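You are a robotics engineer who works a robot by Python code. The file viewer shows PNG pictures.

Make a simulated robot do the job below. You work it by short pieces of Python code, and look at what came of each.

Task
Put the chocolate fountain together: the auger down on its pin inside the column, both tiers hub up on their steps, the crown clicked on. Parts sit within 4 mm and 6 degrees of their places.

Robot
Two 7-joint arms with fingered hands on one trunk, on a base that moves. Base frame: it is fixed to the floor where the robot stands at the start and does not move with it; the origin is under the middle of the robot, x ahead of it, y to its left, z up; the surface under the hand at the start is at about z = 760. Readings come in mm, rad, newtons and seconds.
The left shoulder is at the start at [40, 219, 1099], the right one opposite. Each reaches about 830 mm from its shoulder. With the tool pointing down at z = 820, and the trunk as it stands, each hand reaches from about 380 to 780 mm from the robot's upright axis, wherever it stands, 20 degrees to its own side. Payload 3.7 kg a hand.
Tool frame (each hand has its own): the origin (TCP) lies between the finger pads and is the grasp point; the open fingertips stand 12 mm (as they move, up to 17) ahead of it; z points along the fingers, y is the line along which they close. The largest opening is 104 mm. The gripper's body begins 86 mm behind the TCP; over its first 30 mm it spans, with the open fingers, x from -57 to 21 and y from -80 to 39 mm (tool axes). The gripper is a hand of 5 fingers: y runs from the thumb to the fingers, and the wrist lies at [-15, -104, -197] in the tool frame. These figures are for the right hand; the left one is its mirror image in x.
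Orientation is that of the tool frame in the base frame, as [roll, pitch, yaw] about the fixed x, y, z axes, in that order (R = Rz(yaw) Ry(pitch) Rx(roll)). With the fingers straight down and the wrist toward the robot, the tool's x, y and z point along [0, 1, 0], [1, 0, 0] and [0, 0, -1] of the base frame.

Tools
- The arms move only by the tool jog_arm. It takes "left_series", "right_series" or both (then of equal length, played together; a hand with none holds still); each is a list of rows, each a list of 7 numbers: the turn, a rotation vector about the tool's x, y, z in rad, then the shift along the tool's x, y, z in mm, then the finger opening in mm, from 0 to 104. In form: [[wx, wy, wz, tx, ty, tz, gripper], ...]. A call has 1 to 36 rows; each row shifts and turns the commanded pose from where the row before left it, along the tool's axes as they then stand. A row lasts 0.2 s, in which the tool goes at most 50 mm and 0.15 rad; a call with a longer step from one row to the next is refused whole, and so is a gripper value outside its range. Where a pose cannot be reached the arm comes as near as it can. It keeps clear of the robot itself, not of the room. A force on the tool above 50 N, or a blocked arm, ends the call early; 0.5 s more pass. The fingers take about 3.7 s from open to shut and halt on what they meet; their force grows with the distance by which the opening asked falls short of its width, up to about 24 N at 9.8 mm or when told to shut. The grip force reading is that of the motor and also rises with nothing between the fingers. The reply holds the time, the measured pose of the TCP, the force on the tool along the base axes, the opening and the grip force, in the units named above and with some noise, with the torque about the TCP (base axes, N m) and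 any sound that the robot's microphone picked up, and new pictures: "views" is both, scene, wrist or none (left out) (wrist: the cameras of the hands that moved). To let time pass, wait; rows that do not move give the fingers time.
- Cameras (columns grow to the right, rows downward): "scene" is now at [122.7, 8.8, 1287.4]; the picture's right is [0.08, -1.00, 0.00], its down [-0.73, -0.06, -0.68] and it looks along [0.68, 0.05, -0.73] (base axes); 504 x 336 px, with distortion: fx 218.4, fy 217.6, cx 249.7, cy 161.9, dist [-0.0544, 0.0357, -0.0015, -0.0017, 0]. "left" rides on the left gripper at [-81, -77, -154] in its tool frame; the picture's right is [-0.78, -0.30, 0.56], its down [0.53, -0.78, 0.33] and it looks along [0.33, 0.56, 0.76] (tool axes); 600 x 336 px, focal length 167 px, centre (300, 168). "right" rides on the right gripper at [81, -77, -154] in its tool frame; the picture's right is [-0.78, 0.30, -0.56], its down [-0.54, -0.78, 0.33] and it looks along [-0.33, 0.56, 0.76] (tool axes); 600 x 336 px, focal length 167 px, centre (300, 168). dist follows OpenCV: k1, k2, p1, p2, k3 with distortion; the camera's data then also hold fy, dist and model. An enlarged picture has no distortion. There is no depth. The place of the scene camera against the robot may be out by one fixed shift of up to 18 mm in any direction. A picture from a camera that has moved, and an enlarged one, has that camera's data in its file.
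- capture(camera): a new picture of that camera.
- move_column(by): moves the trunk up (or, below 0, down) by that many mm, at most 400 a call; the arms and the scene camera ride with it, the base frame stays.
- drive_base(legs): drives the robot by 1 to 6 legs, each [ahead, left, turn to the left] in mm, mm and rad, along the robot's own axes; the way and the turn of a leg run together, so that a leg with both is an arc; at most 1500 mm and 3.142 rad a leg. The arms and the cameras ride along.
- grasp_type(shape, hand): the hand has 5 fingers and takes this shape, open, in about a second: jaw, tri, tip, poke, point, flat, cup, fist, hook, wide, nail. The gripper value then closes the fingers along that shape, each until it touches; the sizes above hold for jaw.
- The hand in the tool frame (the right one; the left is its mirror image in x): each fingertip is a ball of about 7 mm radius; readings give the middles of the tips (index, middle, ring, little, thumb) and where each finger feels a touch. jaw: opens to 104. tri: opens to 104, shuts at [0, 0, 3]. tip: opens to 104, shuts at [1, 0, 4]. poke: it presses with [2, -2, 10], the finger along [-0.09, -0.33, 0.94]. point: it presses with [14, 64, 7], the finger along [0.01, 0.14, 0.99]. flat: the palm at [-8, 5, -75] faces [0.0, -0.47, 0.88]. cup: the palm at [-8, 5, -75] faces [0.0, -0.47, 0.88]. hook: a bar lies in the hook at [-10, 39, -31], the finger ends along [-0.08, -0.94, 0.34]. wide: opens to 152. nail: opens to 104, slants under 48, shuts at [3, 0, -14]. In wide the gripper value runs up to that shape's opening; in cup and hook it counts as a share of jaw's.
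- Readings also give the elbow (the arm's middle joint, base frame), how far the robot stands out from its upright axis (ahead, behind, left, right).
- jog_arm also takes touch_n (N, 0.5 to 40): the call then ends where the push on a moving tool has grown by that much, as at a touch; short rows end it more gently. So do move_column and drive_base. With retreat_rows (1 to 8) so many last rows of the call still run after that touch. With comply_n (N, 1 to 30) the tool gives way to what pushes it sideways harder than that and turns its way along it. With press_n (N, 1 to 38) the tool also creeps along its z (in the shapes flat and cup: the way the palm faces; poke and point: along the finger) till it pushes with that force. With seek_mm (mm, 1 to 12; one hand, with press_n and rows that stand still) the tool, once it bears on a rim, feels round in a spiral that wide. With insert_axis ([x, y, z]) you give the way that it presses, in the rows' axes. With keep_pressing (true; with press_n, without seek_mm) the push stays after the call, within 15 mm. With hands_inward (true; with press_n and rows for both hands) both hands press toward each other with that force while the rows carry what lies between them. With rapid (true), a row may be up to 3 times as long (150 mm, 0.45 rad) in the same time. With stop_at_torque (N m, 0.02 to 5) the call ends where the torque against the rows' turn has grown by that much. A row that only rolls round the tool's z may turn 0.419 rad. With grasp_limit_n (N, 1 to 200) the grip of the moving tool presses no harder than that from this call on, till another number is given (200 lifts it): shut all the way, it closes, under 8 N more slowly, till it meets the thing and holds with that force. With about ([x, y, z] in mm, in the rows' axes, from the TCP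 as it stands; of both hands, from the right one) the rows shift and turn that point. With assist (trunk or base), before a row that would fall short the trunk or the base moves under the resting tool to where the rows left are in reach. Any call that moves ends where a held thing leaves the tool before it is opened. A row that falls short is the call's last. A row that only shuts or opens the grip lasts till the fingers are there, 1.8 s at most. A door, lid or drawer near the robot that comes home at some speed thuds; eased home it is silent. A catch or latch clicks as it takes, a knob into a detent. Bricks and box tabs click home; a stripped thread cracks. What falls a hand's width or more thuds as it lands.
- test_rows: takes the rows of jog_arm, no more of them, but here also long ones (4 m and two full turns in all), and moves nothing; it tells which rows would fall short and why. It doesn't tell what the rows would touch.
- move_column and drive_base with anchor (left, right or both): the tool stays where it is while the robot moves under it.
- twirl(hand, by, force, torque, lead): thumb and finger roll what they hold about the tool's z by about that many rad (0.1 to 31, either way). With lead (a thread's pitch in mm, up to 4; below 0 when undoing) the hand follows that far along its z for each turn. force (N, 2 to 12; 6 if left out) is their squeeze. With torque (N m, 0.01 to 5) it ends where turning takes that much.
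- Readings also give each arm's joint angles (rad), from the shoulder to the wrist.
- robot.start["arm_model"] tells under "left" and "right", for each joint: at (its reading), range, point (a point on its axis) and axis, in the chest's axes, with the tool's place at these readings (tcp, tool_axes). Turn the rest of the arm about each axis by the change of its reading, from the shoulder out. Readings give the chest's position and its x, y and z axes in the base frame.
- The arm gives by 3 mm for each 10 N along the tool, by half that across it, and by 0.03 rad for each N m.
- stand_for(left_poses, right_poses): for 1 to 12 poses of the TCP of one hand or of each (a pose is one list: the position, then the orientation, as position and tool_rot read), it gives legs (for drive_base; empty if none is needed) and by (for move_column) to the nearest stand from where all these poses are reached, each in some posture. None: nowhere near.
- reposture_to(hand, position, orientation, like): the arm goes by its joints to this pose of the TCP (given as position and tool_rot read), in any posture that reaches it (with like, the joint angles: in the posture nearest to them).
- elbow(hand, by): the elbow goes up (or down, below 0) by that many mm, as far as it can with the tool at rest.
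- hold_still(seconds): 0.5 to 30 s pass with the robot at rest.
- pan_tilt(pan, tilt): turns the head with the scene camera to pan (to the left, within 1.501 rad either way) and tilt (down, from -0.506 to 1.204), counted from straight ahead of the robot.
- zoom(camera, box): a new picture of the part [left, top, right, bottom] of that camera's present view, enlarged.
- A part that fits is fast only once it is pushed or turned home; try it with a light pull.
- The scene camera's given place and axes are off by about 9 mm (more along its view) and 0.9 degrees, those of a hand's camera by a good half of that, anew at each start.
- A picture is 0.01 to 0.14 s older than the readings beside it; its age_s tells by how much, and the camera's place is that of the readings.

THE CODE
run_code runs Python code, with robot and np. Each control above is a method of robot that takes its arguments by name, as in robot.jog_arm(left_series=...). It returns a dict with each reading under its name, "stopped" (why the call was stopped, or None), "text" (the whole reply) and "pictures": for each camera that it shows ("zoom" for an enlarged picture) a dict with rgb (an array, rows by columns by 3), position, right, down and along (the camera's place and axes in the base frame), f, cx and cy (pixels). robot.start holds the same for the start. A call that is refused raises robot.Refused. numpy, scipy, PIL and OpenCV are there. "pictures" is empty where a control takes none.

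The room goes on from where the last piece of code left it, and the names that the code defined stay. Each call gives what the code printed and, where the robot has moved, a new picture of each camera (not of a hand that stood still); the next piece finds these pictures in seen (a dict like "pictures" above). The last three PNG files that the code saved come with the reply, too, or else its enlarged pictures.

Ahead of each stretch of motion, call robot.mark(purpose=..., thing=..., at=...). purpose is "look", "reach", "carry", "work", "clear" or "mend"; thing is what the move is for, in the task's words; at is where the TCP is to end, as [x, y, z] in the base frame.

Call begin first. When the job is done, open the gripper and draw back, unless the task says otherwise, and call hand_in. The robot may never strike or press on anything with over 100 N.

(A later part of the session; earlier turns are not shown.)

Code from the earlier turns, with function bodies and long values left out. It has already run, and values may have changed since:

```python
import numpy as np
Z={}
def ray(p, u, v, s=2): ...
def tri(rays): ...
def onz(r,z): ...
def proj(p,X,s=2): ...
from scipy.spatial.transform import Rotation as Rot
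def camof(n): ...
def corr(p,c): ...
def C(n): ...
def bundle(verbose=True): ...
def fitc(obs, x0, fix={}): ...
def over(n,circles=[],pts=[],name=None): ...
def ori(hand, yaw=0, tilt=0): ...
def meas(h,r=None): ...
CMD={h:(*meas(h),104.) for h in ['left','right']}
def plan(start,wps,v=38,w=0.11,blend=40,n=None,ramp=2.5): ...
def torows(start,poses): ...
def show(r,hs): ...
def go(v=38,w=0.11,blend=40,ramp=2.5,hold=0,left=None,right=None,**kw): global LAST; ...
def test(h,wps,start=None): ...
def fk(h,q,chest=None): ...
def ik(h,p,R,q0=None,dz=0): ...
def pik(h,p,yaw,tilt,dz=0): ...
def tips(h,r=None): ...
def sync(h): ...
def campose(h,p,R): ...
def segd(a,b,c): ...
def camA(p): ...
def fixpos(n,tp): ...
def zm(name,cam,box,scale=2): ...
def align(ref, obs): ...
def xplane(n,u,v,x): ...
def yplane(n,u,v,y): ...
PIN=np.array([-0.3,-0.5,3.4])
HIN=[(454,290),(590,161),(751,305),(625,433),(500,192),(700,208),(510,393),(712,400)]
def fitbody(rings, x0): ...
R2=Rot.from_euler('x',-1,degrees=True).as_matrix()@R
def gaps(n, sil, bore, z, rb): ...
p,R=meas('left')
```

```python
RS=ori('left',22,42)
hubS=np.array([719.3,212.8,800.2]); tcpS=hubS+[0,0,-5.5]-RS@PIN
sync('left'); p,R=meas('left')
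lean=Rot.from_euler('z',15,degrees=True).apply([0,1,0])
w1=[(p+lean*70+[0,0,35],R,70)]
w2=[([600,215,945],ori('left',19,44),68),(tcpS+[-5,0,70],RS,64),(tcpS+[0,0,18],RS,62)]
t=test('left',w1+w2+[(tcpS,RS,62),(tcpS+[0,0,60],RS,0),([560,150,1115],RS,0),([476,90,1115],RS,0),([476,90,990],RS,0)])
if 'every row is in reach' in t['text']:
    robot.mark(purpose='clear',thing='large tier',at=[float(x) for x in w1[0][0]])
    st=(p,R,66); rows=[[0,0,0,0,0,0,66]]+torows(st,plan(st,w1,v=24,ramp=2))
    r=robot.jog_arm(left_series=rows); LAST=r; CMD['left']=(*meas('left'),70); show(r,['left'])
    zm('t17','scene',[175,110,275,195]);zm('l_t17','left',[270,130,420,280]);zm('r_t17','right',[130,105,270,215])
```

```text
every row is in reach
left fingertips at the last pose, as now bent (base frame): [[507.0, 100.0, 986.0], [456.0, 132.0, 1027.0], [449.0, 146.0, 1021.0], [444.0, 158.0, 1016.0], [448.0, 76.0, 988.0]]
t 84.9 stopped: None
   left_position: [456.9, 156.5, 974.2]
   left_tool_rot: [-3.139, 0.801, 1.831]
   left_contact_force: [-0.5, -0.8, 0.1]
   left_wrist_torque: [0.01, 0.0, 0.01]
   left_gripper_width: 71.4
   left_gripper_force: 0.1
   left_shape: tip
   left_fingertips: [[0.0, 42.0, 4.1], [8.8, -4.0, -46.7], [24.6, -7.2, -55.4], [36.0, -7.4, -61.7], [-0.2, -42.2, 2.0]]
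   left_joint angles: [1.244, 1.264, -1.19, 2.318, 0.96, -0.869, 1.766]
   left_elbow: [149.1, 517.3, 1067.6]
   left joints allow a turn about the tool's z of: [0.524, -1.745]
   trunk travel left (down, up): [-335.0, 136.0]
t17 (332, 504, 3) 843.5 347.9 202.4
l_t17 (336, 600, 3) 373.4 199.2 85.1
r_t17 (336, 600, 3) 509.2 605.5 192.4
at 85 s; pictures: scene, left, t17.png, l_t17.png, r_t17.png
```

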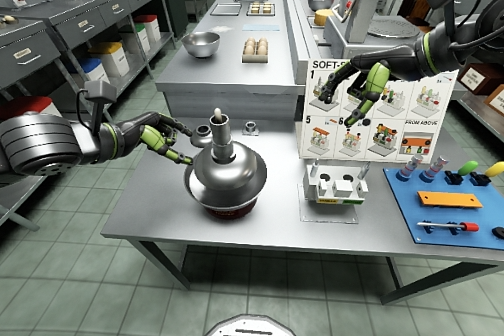

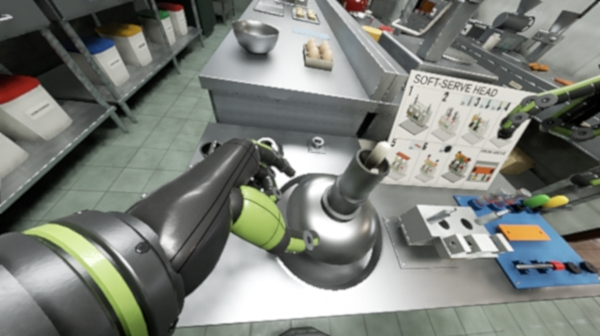

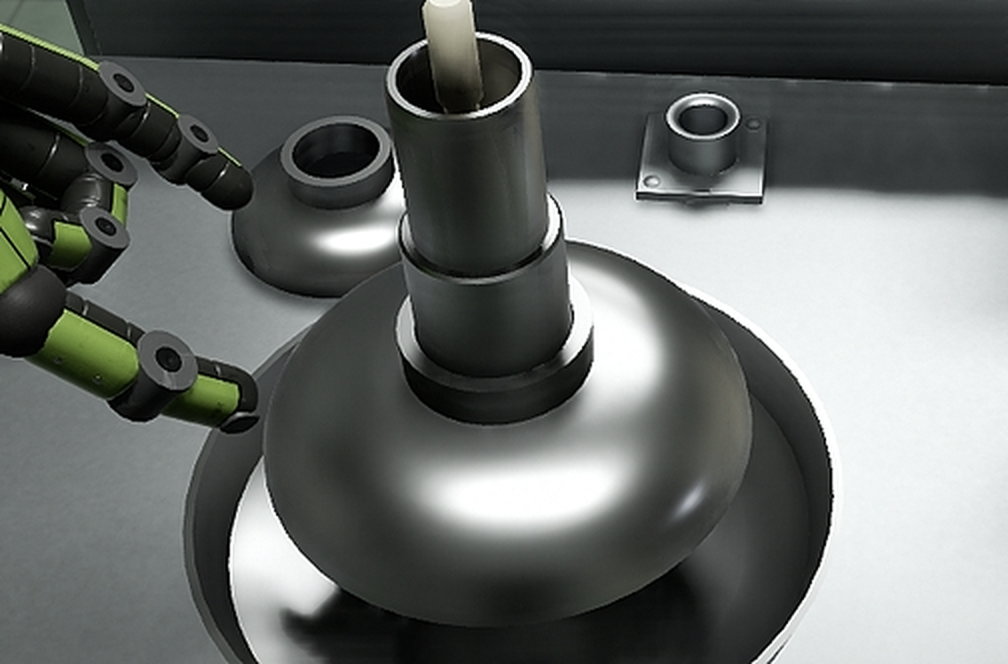

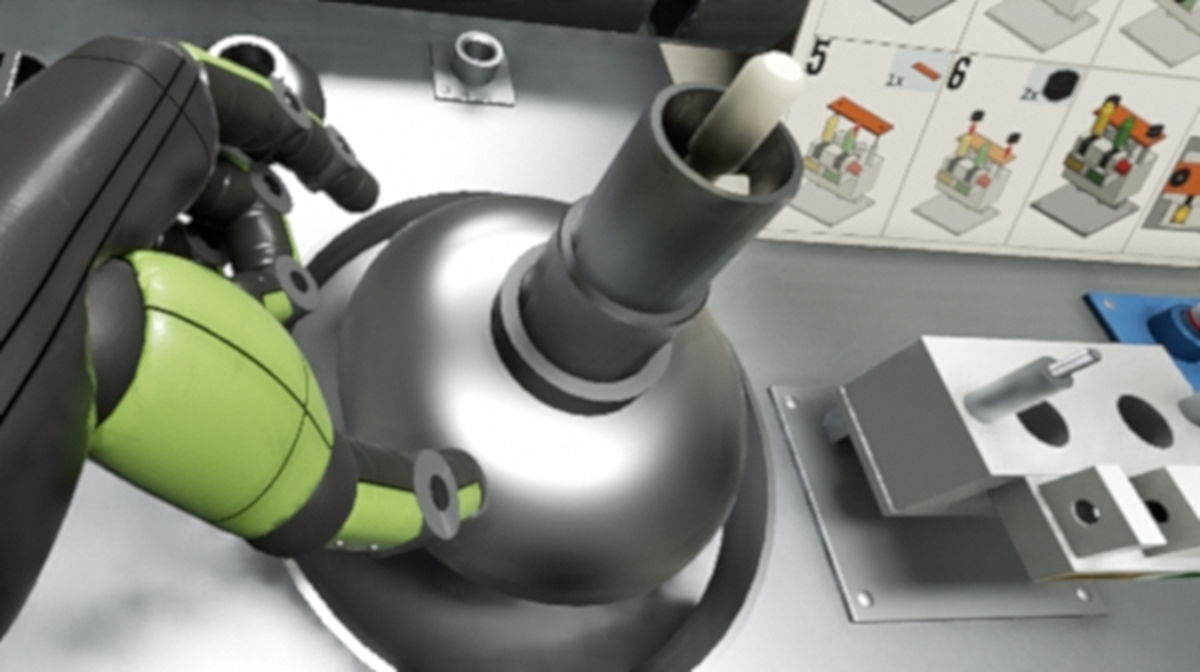

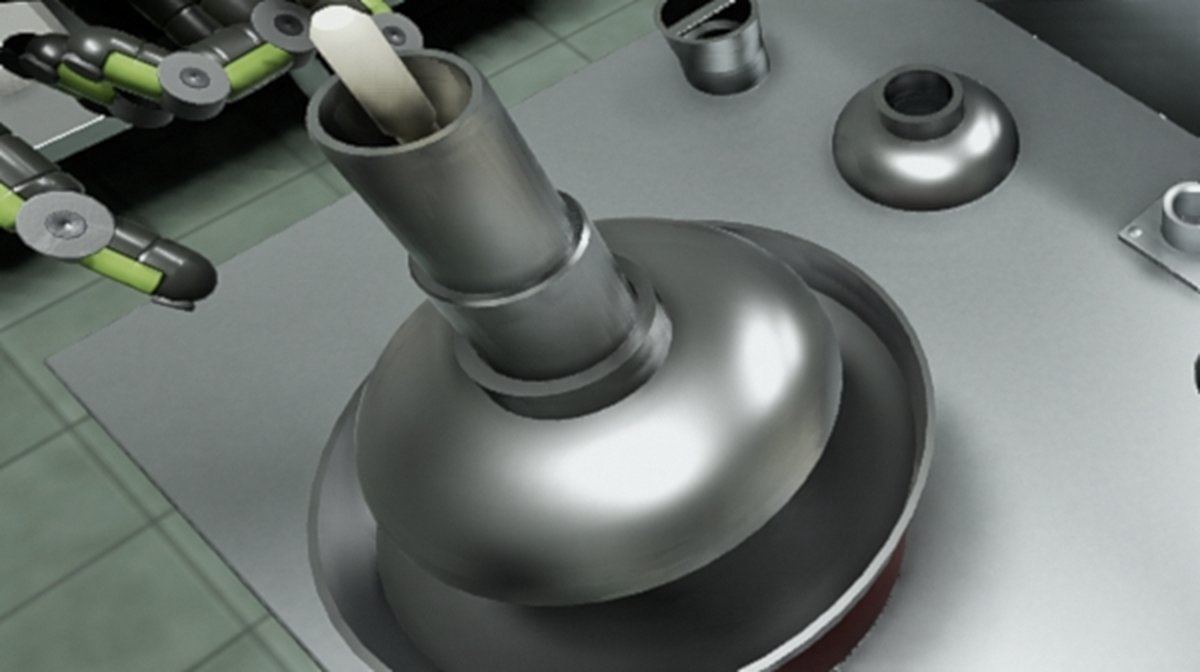

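```python
c=fitc({'t17':[(386,82),(470,32),(533,72),(452,119)],'r_t17':[(305,120),(425,49),(483,86),(365,156)],'l_t17':[(650,115),(802,165),(755,205),(685,83)]},[476,88,1030,18]);print(c)
h=fitc({'t17':[(394,330),(490,393),(594,315),(430,376),(560,368)],'r_t17':[(454,345),(530,396),(656,295),(610,365)],'l_t17':[(499,297),(600,402),(530,367),(660,378)]},[476,88,942,28]);print(h,c[0]-h[0])
robot.mark(purpose='reach',thing='small tier',at=[float(x) for x in tcpS])
r=go(left=w2,blend=50,v=36)
zm('s1','scene',[165,105,235,160]);zm('l_s1','left',[245,150,355,260]);zm('r_s1','right',[195,85,290,150])
T=tips('left')
for n in ['s1','l_s1','r_s1']: over(n,[[*hubS,24.6],[*hubS,19.3]],[T[0],T[4],(T[0]+T[4])/2])
```

```text
(array([ 475.5,   88.1, 1029.4,   18.1]), 0.85)
(array([475.6,  88. , 943.6,  28.3]), 0.86) [ -0.1   0.   85.9 -10.3]
left err [ 2.2  1.7 -0.4] [-0.22, -0.06, 0.05]
t 87.9 stopped: None
   left_position: [721.0, 217.0, 814.6]
   left_tool_rot: [-3.141, 0.737, 1.956]
   left_contact_force: [0.0, -0.3, -0.4]
   left_wrist_torque: [0.01, 0.0, -0.01]
   left_gripper_width: 65.4
   left_gripper_force: 0.1
   left_shape: tip
   left_fingertips: [[-0.1, 38.2, 4.5], [8.8, -4.0, -46.7], [24.6, -7.2, -55.4], [36.0, -7.4, -61.7], [-0.6, -39.4, 4.5]]
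   left_joint angles: [1.173, 0.635, -1.288, 1.007, 1.272, -0.494, 0.995]
   left_elbow: [288.9, 393.7, 997.0]
   left joints allow a turn about the tool's z of: [0.0, -1.047]
   trunk travel left (down, up): [-335.0, 136.0]
s1 (332, 504, 3) 1302.6 550.1 343.0
l_s1 (336, 600, 3) 509.2 300.0 55.0
r_s1 (336, 600, 3) 861.8 597.2 429.0
at 88 s; pictures: scene, left, o_s1.png, o_l_s1.png, o_r_s1.png
```

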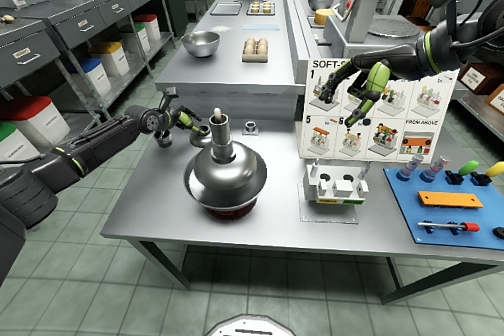

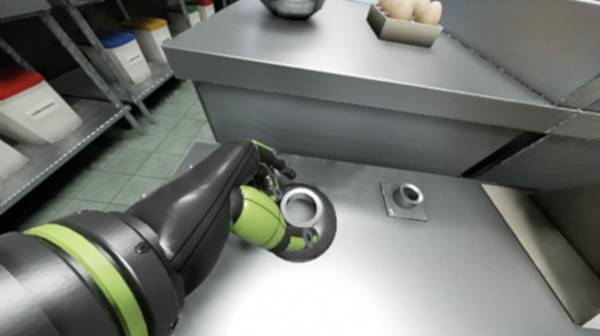

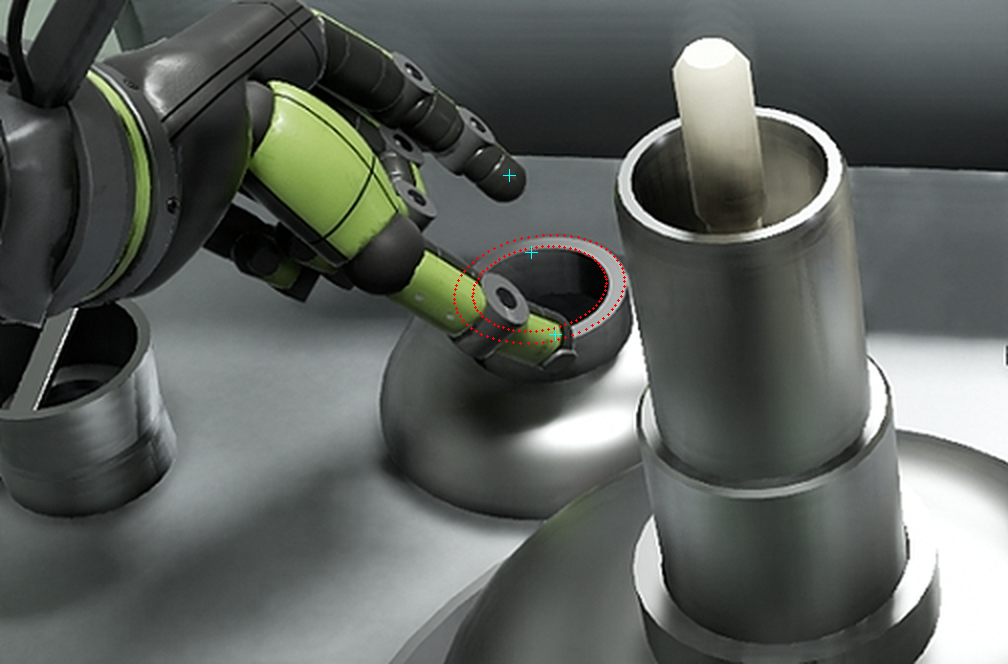

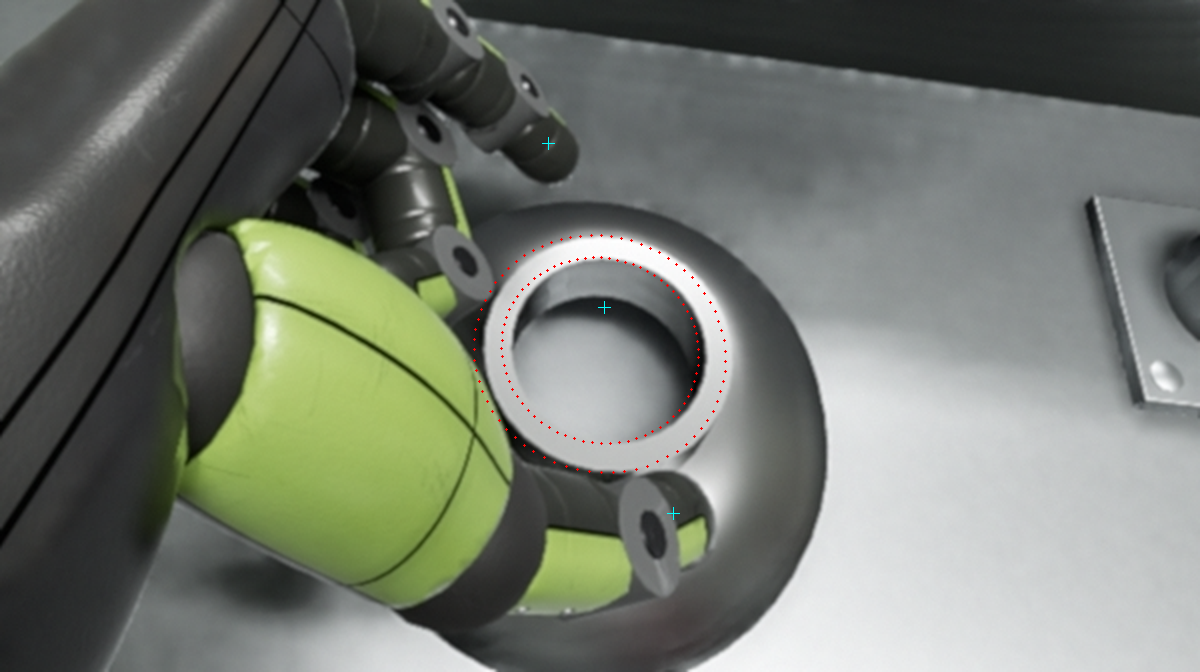

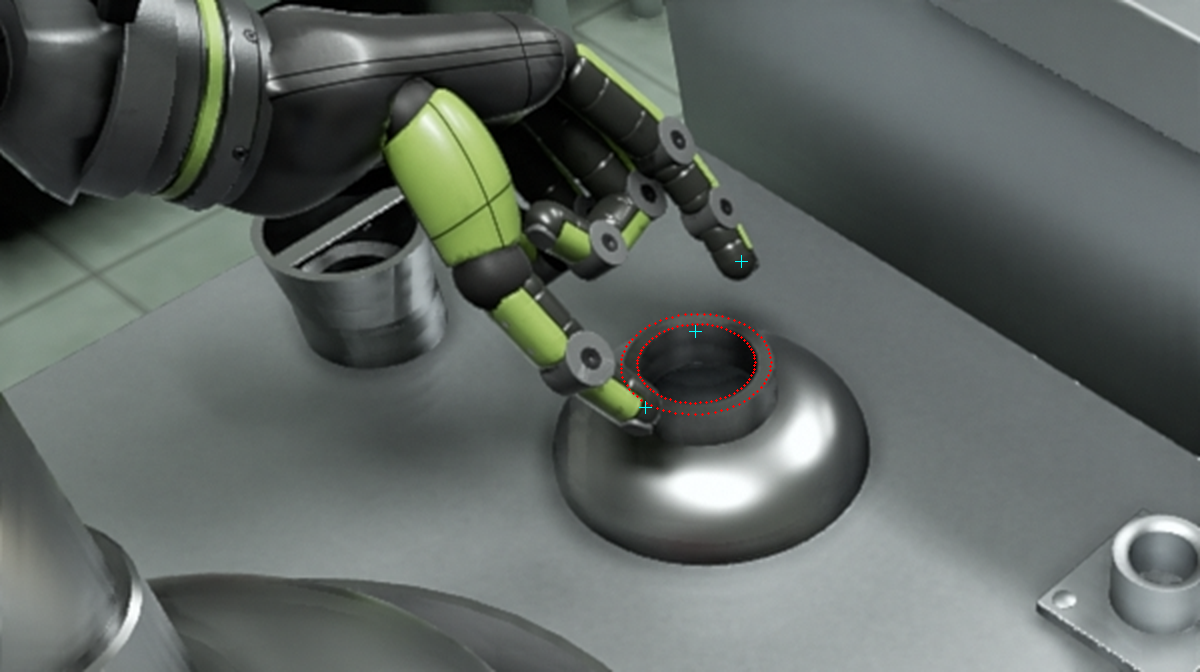

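```python
hubS=np.array([719.6,211.4,800.2]); tcpS=hubS+[0,0,-5.8]-RS@PIN
sync('left')
r=go(left=[(tcpS+[0,0,10],RS,62),(tcpS,RS,62)],v=4,ramp=1,blend=3,touch_n=3)
zm('s2','scene',[165,105,235,160]);zm('l_s2','left',[245,150,355,260]);zm('r_s2','right',[220,100,285,145])
T=tips('left');print(T)
```

```text
left err [-1.5  0.5 -0.8] [0.29, 0.05, 0.07]
t 89.6 stopped: None
   left_position: [717.6, 214.4, 795.9]
   left_tool_rot: [3.14, 0.728, 1.955]
   left_contact_force: [-0.8, -0.1, 0.2]
   left_wrist_torque: [-0.01, 0.02, -0.03]
   left_gripper_width: 65.4
   left_gripper_force: 0.1
   left_shape: tip
   left_fingertips: [[-0.1, 38.2, 4.5], [8.8, -4.0, -46.7], [24.6, -7.2, -55.4], [36.0, -7.4, -61.7], [-0.6, -39.4, 4.5]]
   left_joint angles: [1.159, 0.621, -1.328, 0.991, 1.264, -0.45, 1.014]
   left_elbow: [290.1, 387.8, 993.4]
   left joints allow a turn about the tool's z of: [0.0, -1.047]
   trunk travel left (down, up): [-335.0, 136.0]
s2 (332, 504, 3) 1302.6 550.1 343.0
l_s2 (336, 600, 3) 509.2 300.0 55.0
r_s2 (336, 600, 3) 1244.8 654.7 507.7
[[754.2 225.9 792.7]
 [699.7 247.8 824.9]
 [690.1 262.9 820.9]
 [685.2 274.6 818. ]
 [682.4 196.4 792.9]]
at 90 s; pictures: scene, left, s2.png, l_s2.png, r_s2.png
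```

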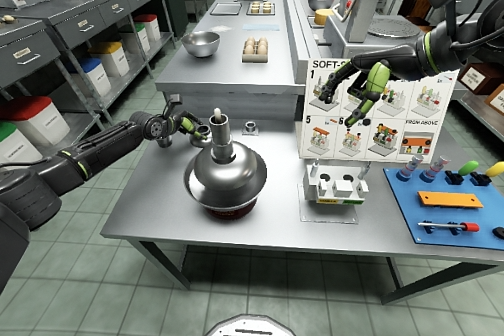

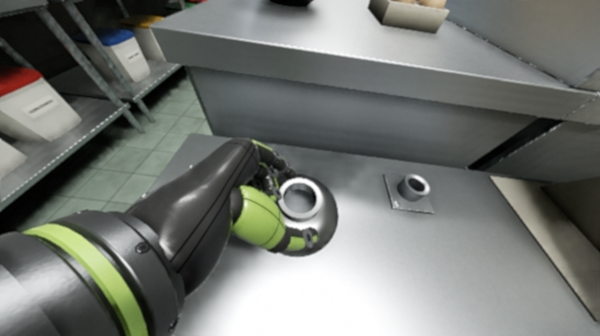

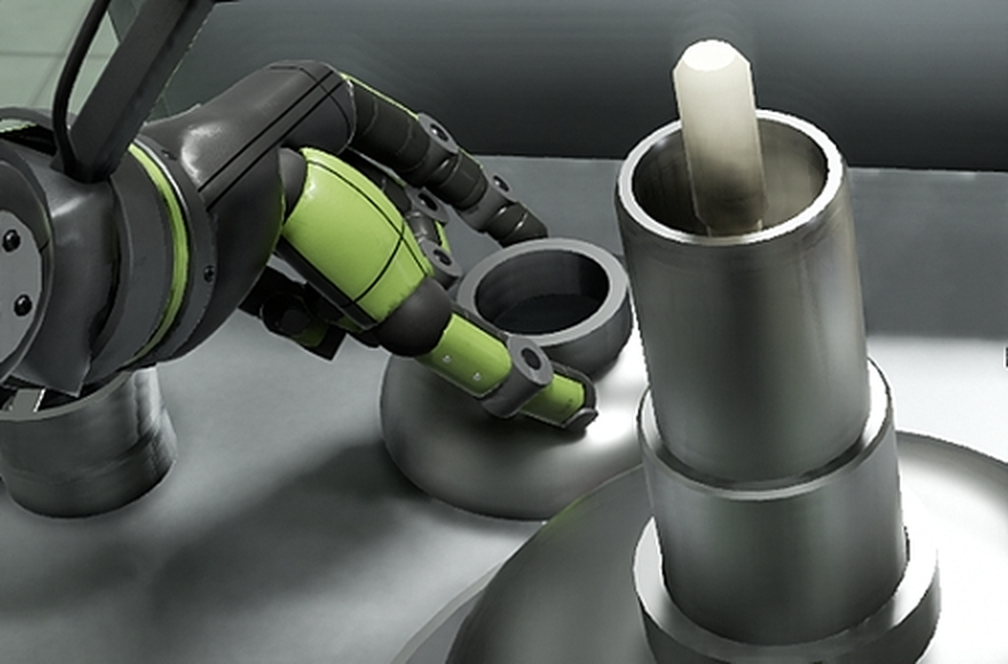

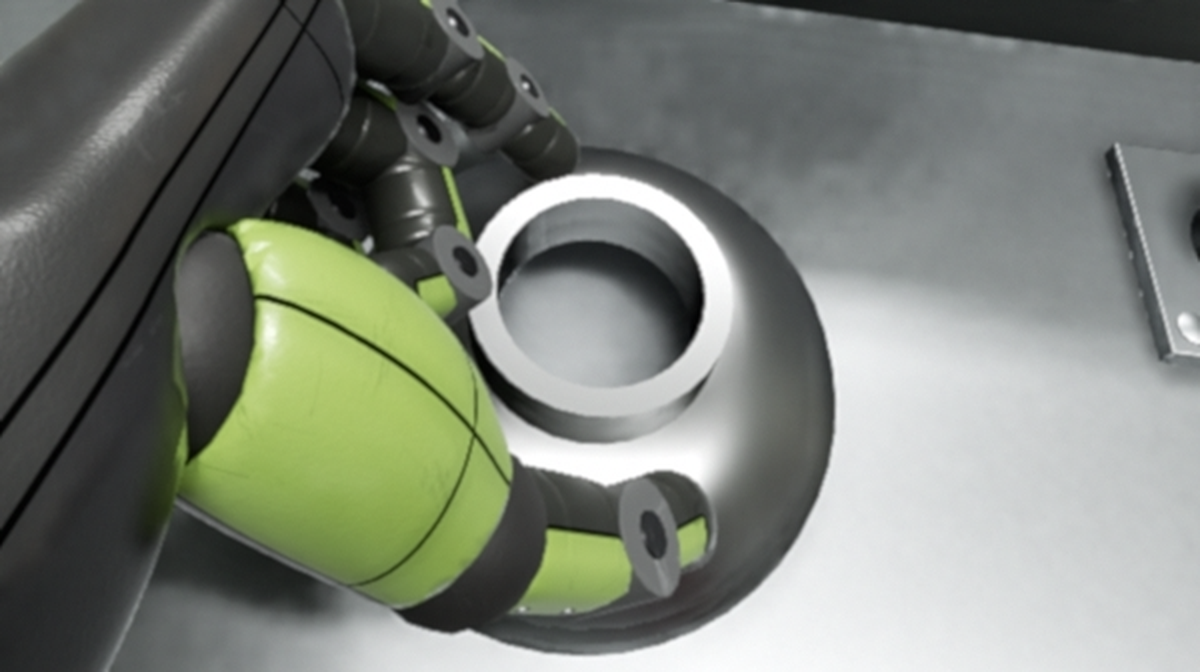

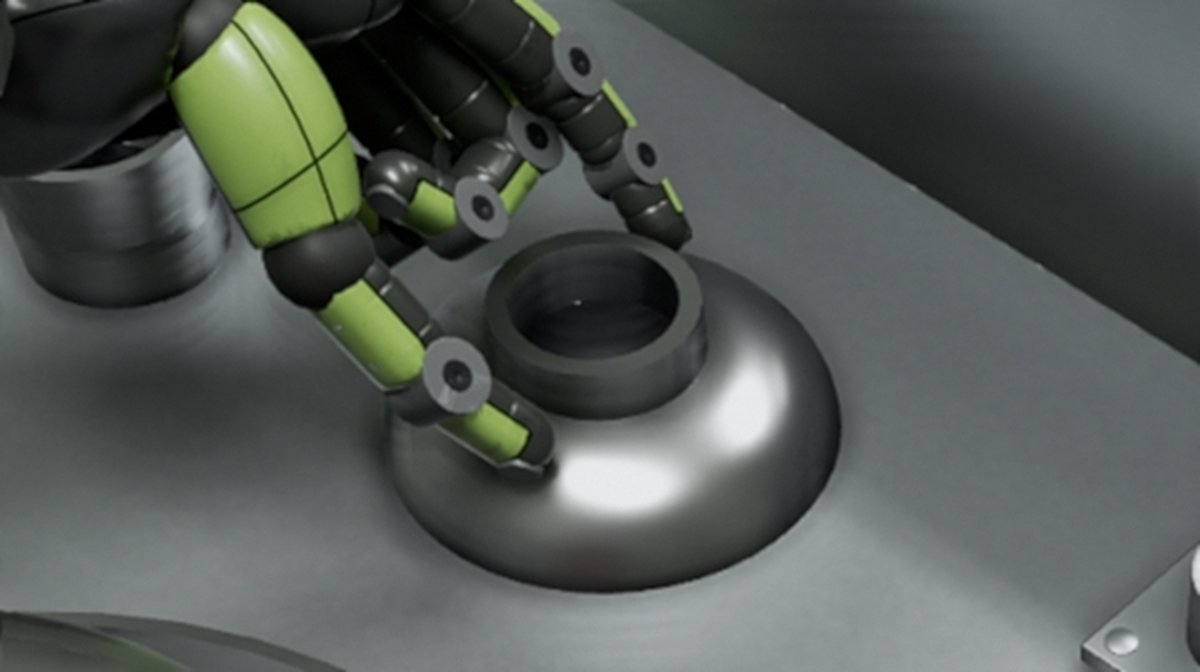

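```python
sync('left'); p,R=meas('left')
rows=torows(CMD['left'],[(p+[0.8,0.4,1.4],R,58)])+[[0,0,0,0,0,0,0]]*3
r=robot.jog_arm(left_series=rows,grasp_limit_n=18); LAST=r; CMD['left']=(*meas('left'),0); show(r,['left'])
zm('l_s3','left',[245,150,355,260]);zm('r_s3','right',[220,100,285,145]); print(tips('left'))
```

```text
t 91.7 stopped: None
   left_position: [717.7, 212.8, 797.2]
   left_tool_rot: [-3.139, 0.733, 1.956]
   left_contact_force: [-0.6, 0.1, 0.5]
   left_mean force: [-0.07, 0.1, -0.12]
   left_wrist_torque: [-0.03, 0.03, 0.02]
   left_gripper_width: 40.1
   left_gripper_force: 17.6
   left_shape: tip
   left_fingertips: [[-0.6, 26.7, 3.7], [9.6, -4.1, -54.7], [24.3, -6.2, -63.5], [36.6, -6.7, -68.1], [-0.5, -30.9, 3.4]]
   left_touch: [[-0.1, 22.4, 4.1], -, -, -, [1.3, -26.8, 1.7]]
   left_joint angles: [1.162, 0.62, -1.326, 0.988, 1.269, -0.456, 1.009]
   left_elbow: [288.6, 388.4, 994.7]
   left joints allow a turn about the tool's z of: [0.0, -1.047]
   trunk travel left (down, up): [-335.0, 136.0]
l_s3 (336, 600, 3) 509.2 300.0 55.0
r_s3 (336, 600, 3) 1244.8 654.7 507.7
[[743.5 220.1 794.8]
 [697.6 251.8 831.4]
 [689.4 266.7 828.1]
 [684.3 277.8 823.3]
 [690.  198.8 795.1]]
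at 92 s; pictures: scene, left, l_s3.png, r_s3.png
```

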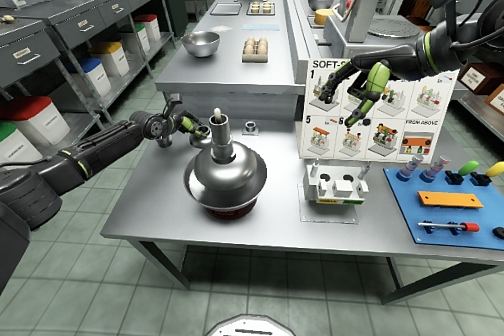

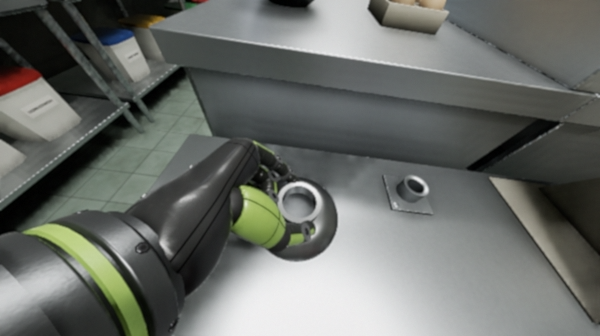

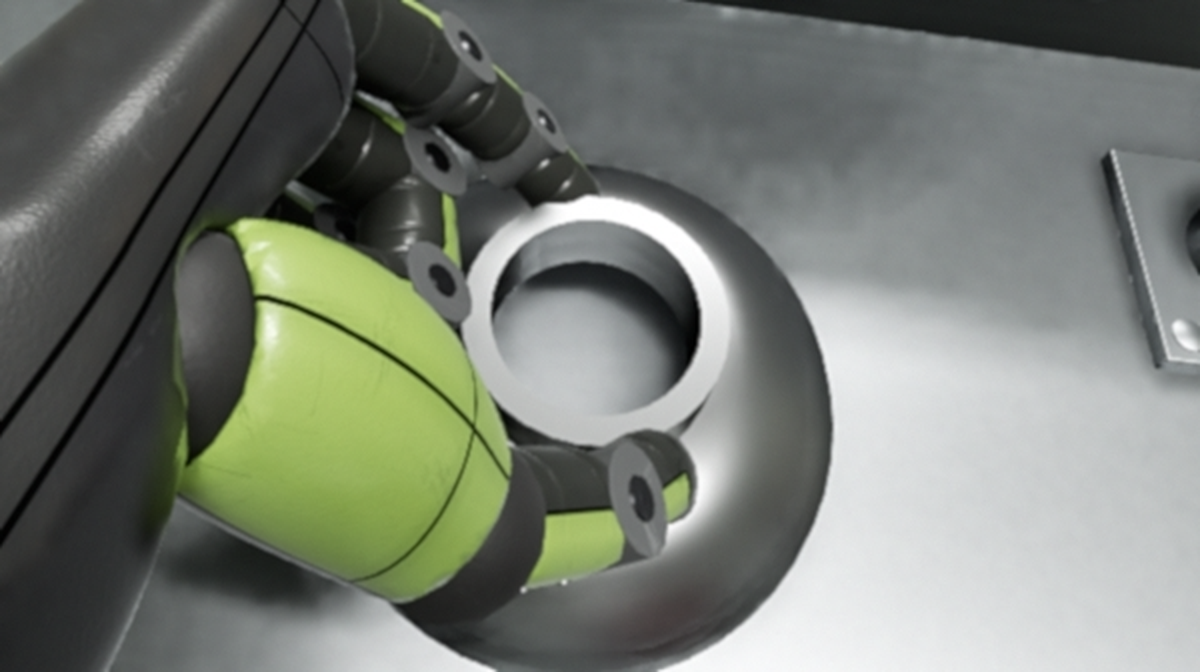

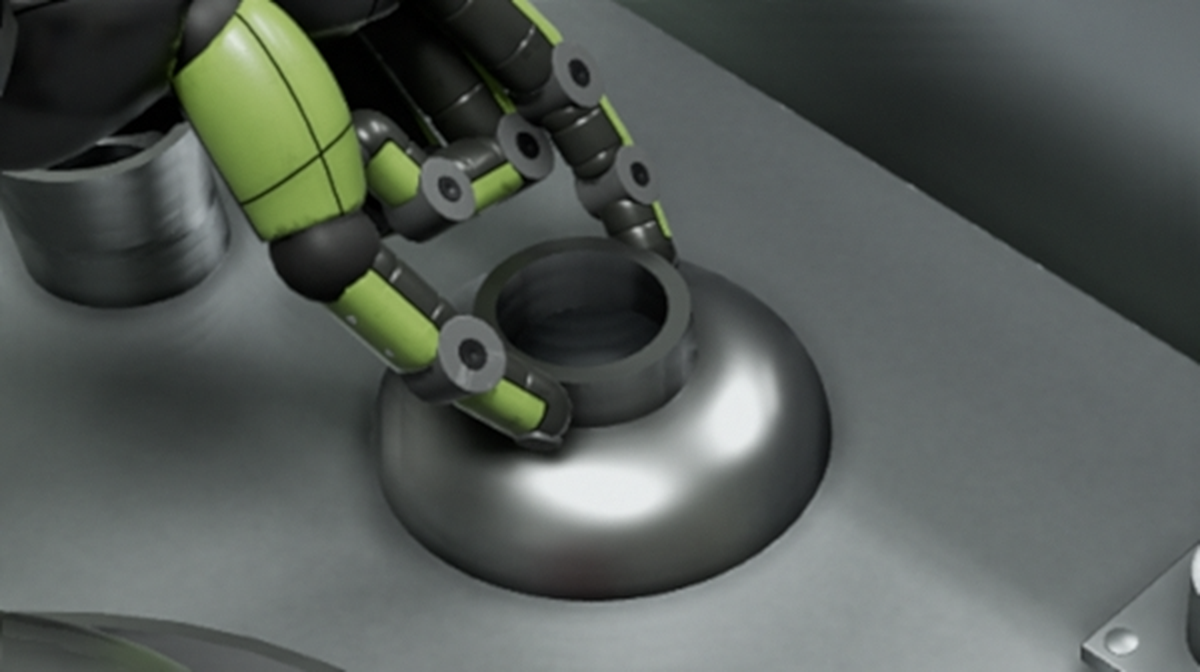

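```python
robot.mark(purpose='carry',thing='small tier',at=[477,91,995])
sync('left'); p,R=meas('left'); pS0=p.copy()
wps=[(p+[0,0,70],R,0),([580,150,1116],R,0),([477,91,1116],R,0),([477,91,1051],R,0)]
ps=plan(CMD['left'],[(np.array(a,float),b,c) for a,b,c in wps],32,blend=30,ramp=3);print(np.array([x[0] for x in ps]))
t=robot.test_rows(left_series=torows(CMD['left'],ps));print(t['text'])
if 'every row is in reach' in t['text']:
    r=go(left=wps,v=32,ramp=3,blend=30)
    zm('s4','scene',[180,85,260,150]);zm('l_s4','left',[255,160,345,250]);zm('r_s4','right',[105,80,220,160])
```

```text
[[ 717.7  212.8  802.2]
 [ 717.7  212.8  817.4]
 [ 717.6  212.7  842.6]
 [ 712.7  210.5  871.3]
 [ 700.7  205.   897.9]
 [ 686.4  198.5  923.8]
 [ 672.1  192.   949.6]
 [ 657.8  185.5  975.5]
 [ 643.4  178.9 1001.4]
 [ 629.1  172.4 1027.2]
 [ 614.8  165.9 1053.1]
 [ 600.5  159.3 1079. ]
 [ 585.2  152.1 1102.8]
 [ 564.5  141.1 1114.8]
 [ 538.8  126.4 1116. ]
 [ 512.5  111.4 1116. ]
 [ 489.    97.9 1112.9]
 [ 477.8   91.4 1095.5]
 [ 477.    91.  1071.2]
 [ 477.    91.  1056. ]
 [ 477.    91.  1051. ]]
every row is in reach
left fingertips at the last pose, as now bent (base frame): [[503.0, 97.0, 1049.0], [457.0, 130.0, 1087.0], [448.0, 144.0, 1082.0], [443.0, 156.0, 1078.0], [450.0, 77.0, 1049.0]]
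left err [ 0.4 -2.1  0.5] [0.05, -0.12, 0.06]
t 96.2 stopped: None
   left_position: [477.4, 88.9, 1051.5]
   left_tool_rot: [-3.142, 0.733, 1.955]
   left_contact_force: [0.4, -0.1, -1.6]
   left_wrist_torque: [-0.01, 0.04, -0.01]
   left_gripper_width: 39.9
   left_gripper_force: 17.9
   left_shape: tip
   left_fingertips: [[-0.6, 26.7, 3.7], [8.7, -2.7, -59.3], [24.8, -4.3, -66.2], [36.8, -6.1, -70.5], [-1.0, -32.3, 2.7]]
   left_touch: [[0.1, 22.0, 4.1], -, -, -, [-0.9, -27.2, 2.4]]
   left_joint angles: [1.611, 0.902, -1.255, 2.25, 1.014, -1.323, 2.019]
   left_elbow: [252.6, 456.5, 1111.5]
   left joints allow a turn about the tool's z of: [1.047, -1.396]
   trunk travel left (down, up): [-335.0, 136.0]
s4 (332, 504, 3) 1100.6 402.7 391.8
l_s4 (336, 600, 3) 622.4 300.0 29.9
r_s4 (336, 600, 3) 700.2 877.5 369.6
at 96 s; pictures: scene, left, s4.png, l_s4.png, r_s4.png
```

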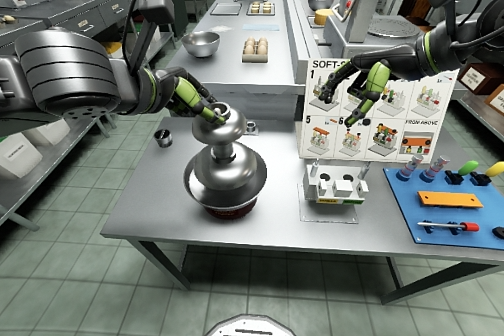

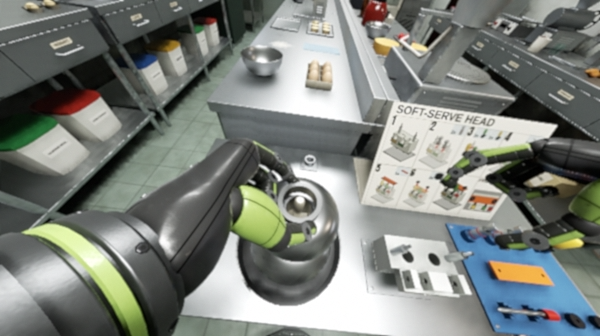

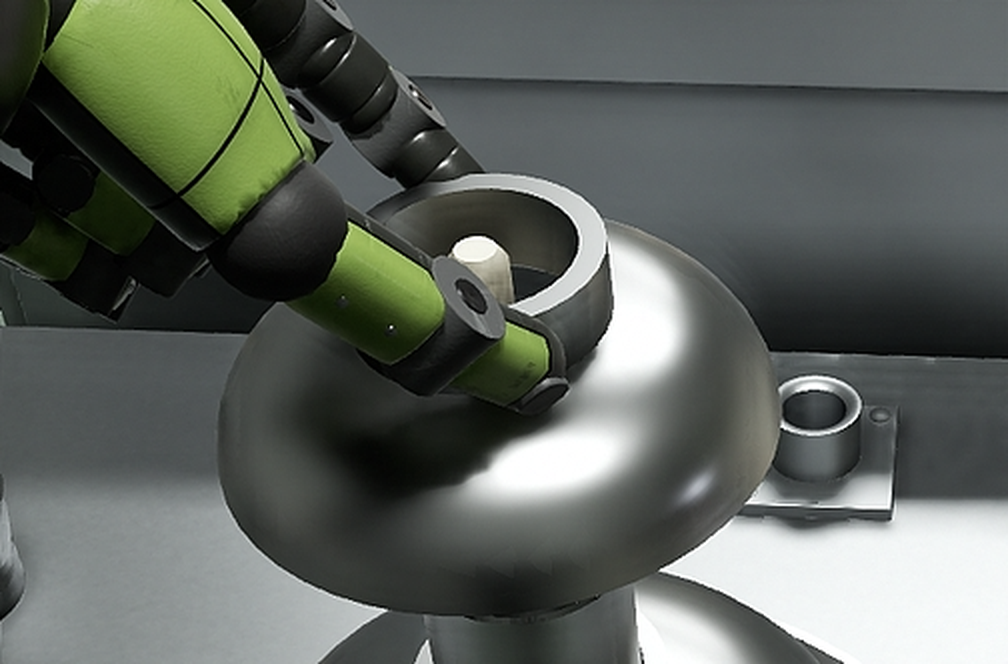

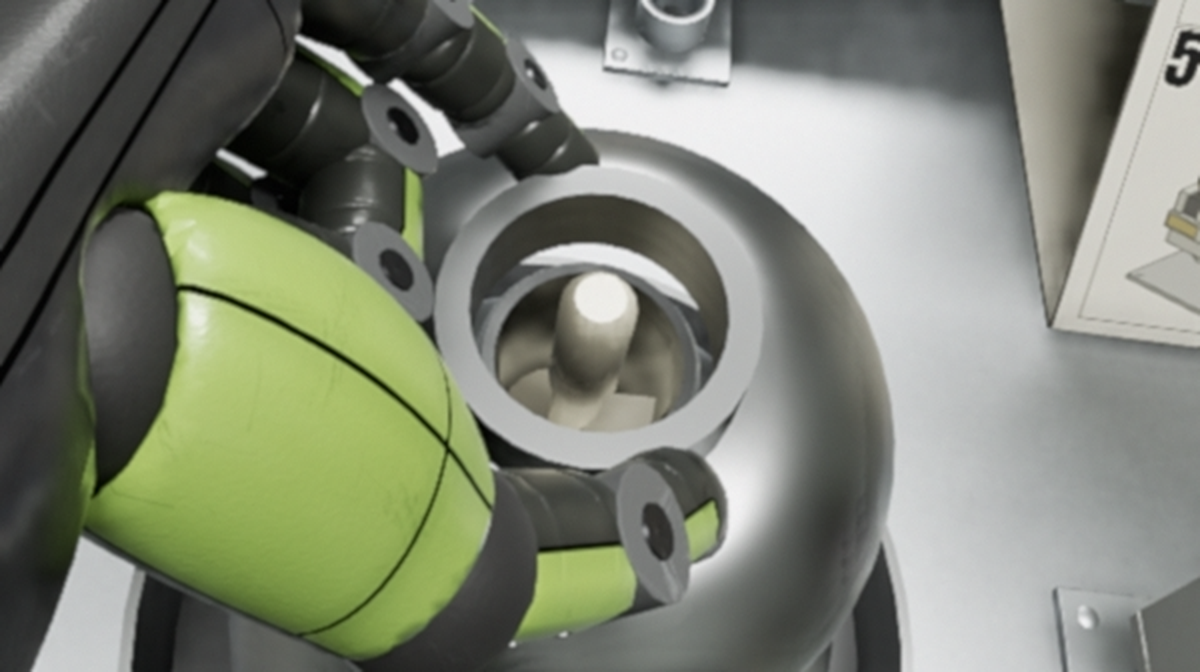

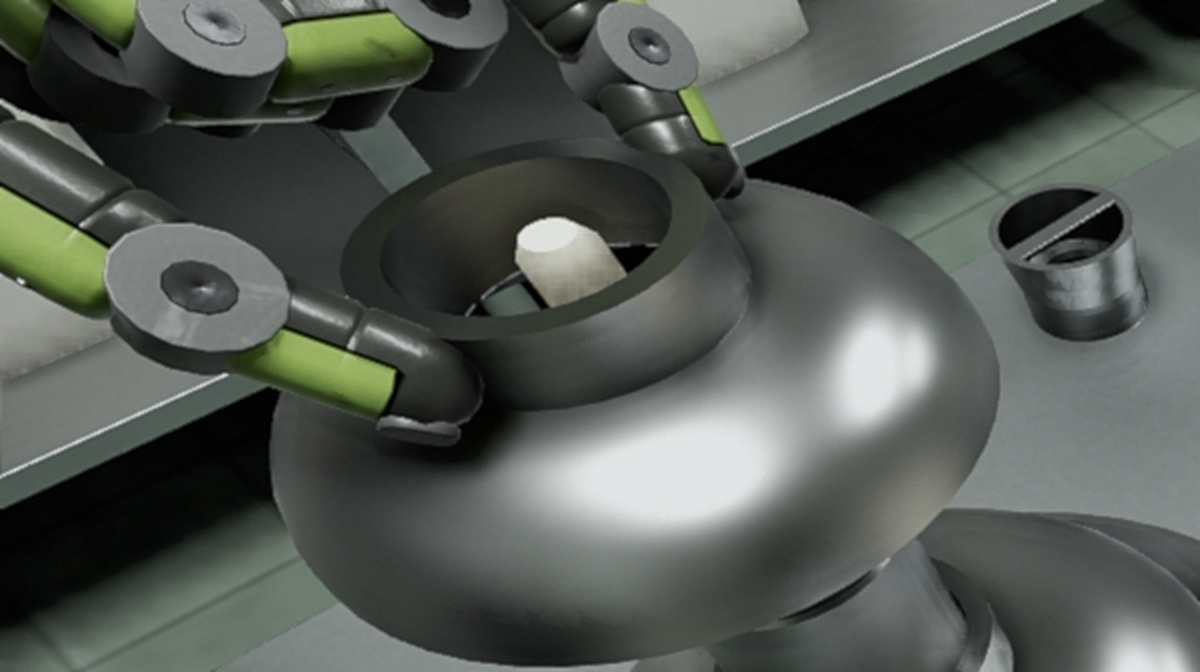

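```python
a=tri([ray(C('l_s4'),601,297),ray(C('s4'),475,248),ray(C('r_s4'),547,235)]);print('auger',a)
for n,(u,v) in {'l_s4':(601,297),'s4':(475,248),'r_s4':(547,235)}.items():
    o,d=ray(C(n),u,v); e=(a[0]-o)-d*((a[0]-o)@d); Z[n]['position']=Z[n]['position']+e
SIN=[(471,305),(595,195),(729,320),(608,432),(512,226),(688,233),(512,397),(692,398)]
x=fitbody([(0,19.3,{'l_s4':SIN,'s4':[(485,190),(580,240),(545,290),(400,214)],'r_s4':[(381,265),(570,157),(671,208),(480,318),(600,292)]}),
 (17,19.3,{'l_s4':[(585,243),(520,262),(660,266),(697,305)]}),
 (0,24.3,{'l_s4':[(435,305),(595,166),(764,320),(590,469)],'s4':[(490,173),(607,240),(570,298),(390,199)],'r_s4':[(341,272),(580,138),(706,207),(470,341),(620,307)]}),
 (39,55,{'s4':[(217,450),(480,616),(782,410),(300,570),(680,560)],'r_s4':[(560,666),(1000,375),(360,615),(850,575)],'l_s4':[(895,450),(850,625)]})],[476,88,1054])
c=fitc({'l_s4':[(479,360),(585,262),(703,370),(510,296),(670,295)]},[476,88,1030,18],{2:a[0][2]-23.3});print('col',c)
print('hub bottom',x[:2]-17*x[3:], fitc({'l_s4':[(585,243),(520,262),(660,266),(697,305)]},[476,88,1030,18],{2:x[2]-17,3:19.3}))
```

```text
auger (array([ 475.2,   87.2, 1053.5]), [0.9, 1.0, 0.4])
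centre [ 473.3   87.2 1054.7] lean deg (x,y) [-0.5  0.8] res [-0.2, -0.5, -0.3, -0.3, -0.7, -0.8, -0.2, -0.5, -0.5, 0.2, -0.0, -0.6, 0.3, 0.3, 0.1, -0.2, 0.0, 0.2, 0.2, 0.2, 0.2, -0.0, -0.2, -0.0, -0.0, 0.1, 0.1, 0.1, -0.4, 0.3, 0.4, 0.1, -0.2, 0.1, -0.2, 0.4, -0.2, -1.4, 0.5, -0.2, -0.1, -0.3, -1.3, -0.2, 0.2]
col (array([ 475. ,   86.1, 1030.2,   18.4]), 0.19)
hub bottom [473.5  86.9] (array([ 473.7,   86.8, 1037.7,   19.3]), 0.02)
at 96 s; pictures: none, as the robot has not moved
```

```python
sync('left'); p,R=meas('left'); pS1=p.copy()
r=go(left=[(p+[1.5,-0.3,-5],R,0)],v=4,ramp=1)
zm('s5','scene',[180,85,260,150]);zm('l_s5','left',[270,178,330,228]);zm('r_s5','right',[105,80,220,160])
```

```text
left err [ 1.5  1.  -0.4] [0.13, 0.14, 0.15]
t 97.1 stopped: None
   left_position: [480.4, 89.6, 1046.1]
   left_tool_rot: [-3.14, 0.73, 1.959]
   left_contact_force: [-0.2, -1.0, -0.8]
   left_wrist_torque: [0.04, 0.04, 0.01]
   left_gripper_width: 39.9
   left_gripper_force: 18.6
   left_shape: tip
   left_fingertips: [[-0.6, 26.7, 3.7], [8.7, -2.7, -59.3], [24.8, -4.3, -66.2], [36.8, -6.1, -70.5], [-1.0, -32.3, 2.7]]
   left_touch: [[0.4, 21.3, 4.3], -, -, -, [-1.1, -26.6, 3.0]]
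   left_joint angles: [1.595, 0.904, -1.262, 2.243, 0.998, -1.311, 2.016]
   left_elbow: [249.8, 456.2, 1109.5]
   left joints allow a turn about the tool's z of: [1.047, -1.396]
   trunk travel left (down, up): [-335.0, 136.0]
s5 (332, 504, 3) 1100.6 402.7 391.8
l_s5 (336, 600, 3) 1120.3 300.0 -67.2
r_s5 (336, 600, 3) 700.2 877.5 369.6
at 97 s; pictures: scene, left, s5.png, l_s5.png, r_s5.png
```

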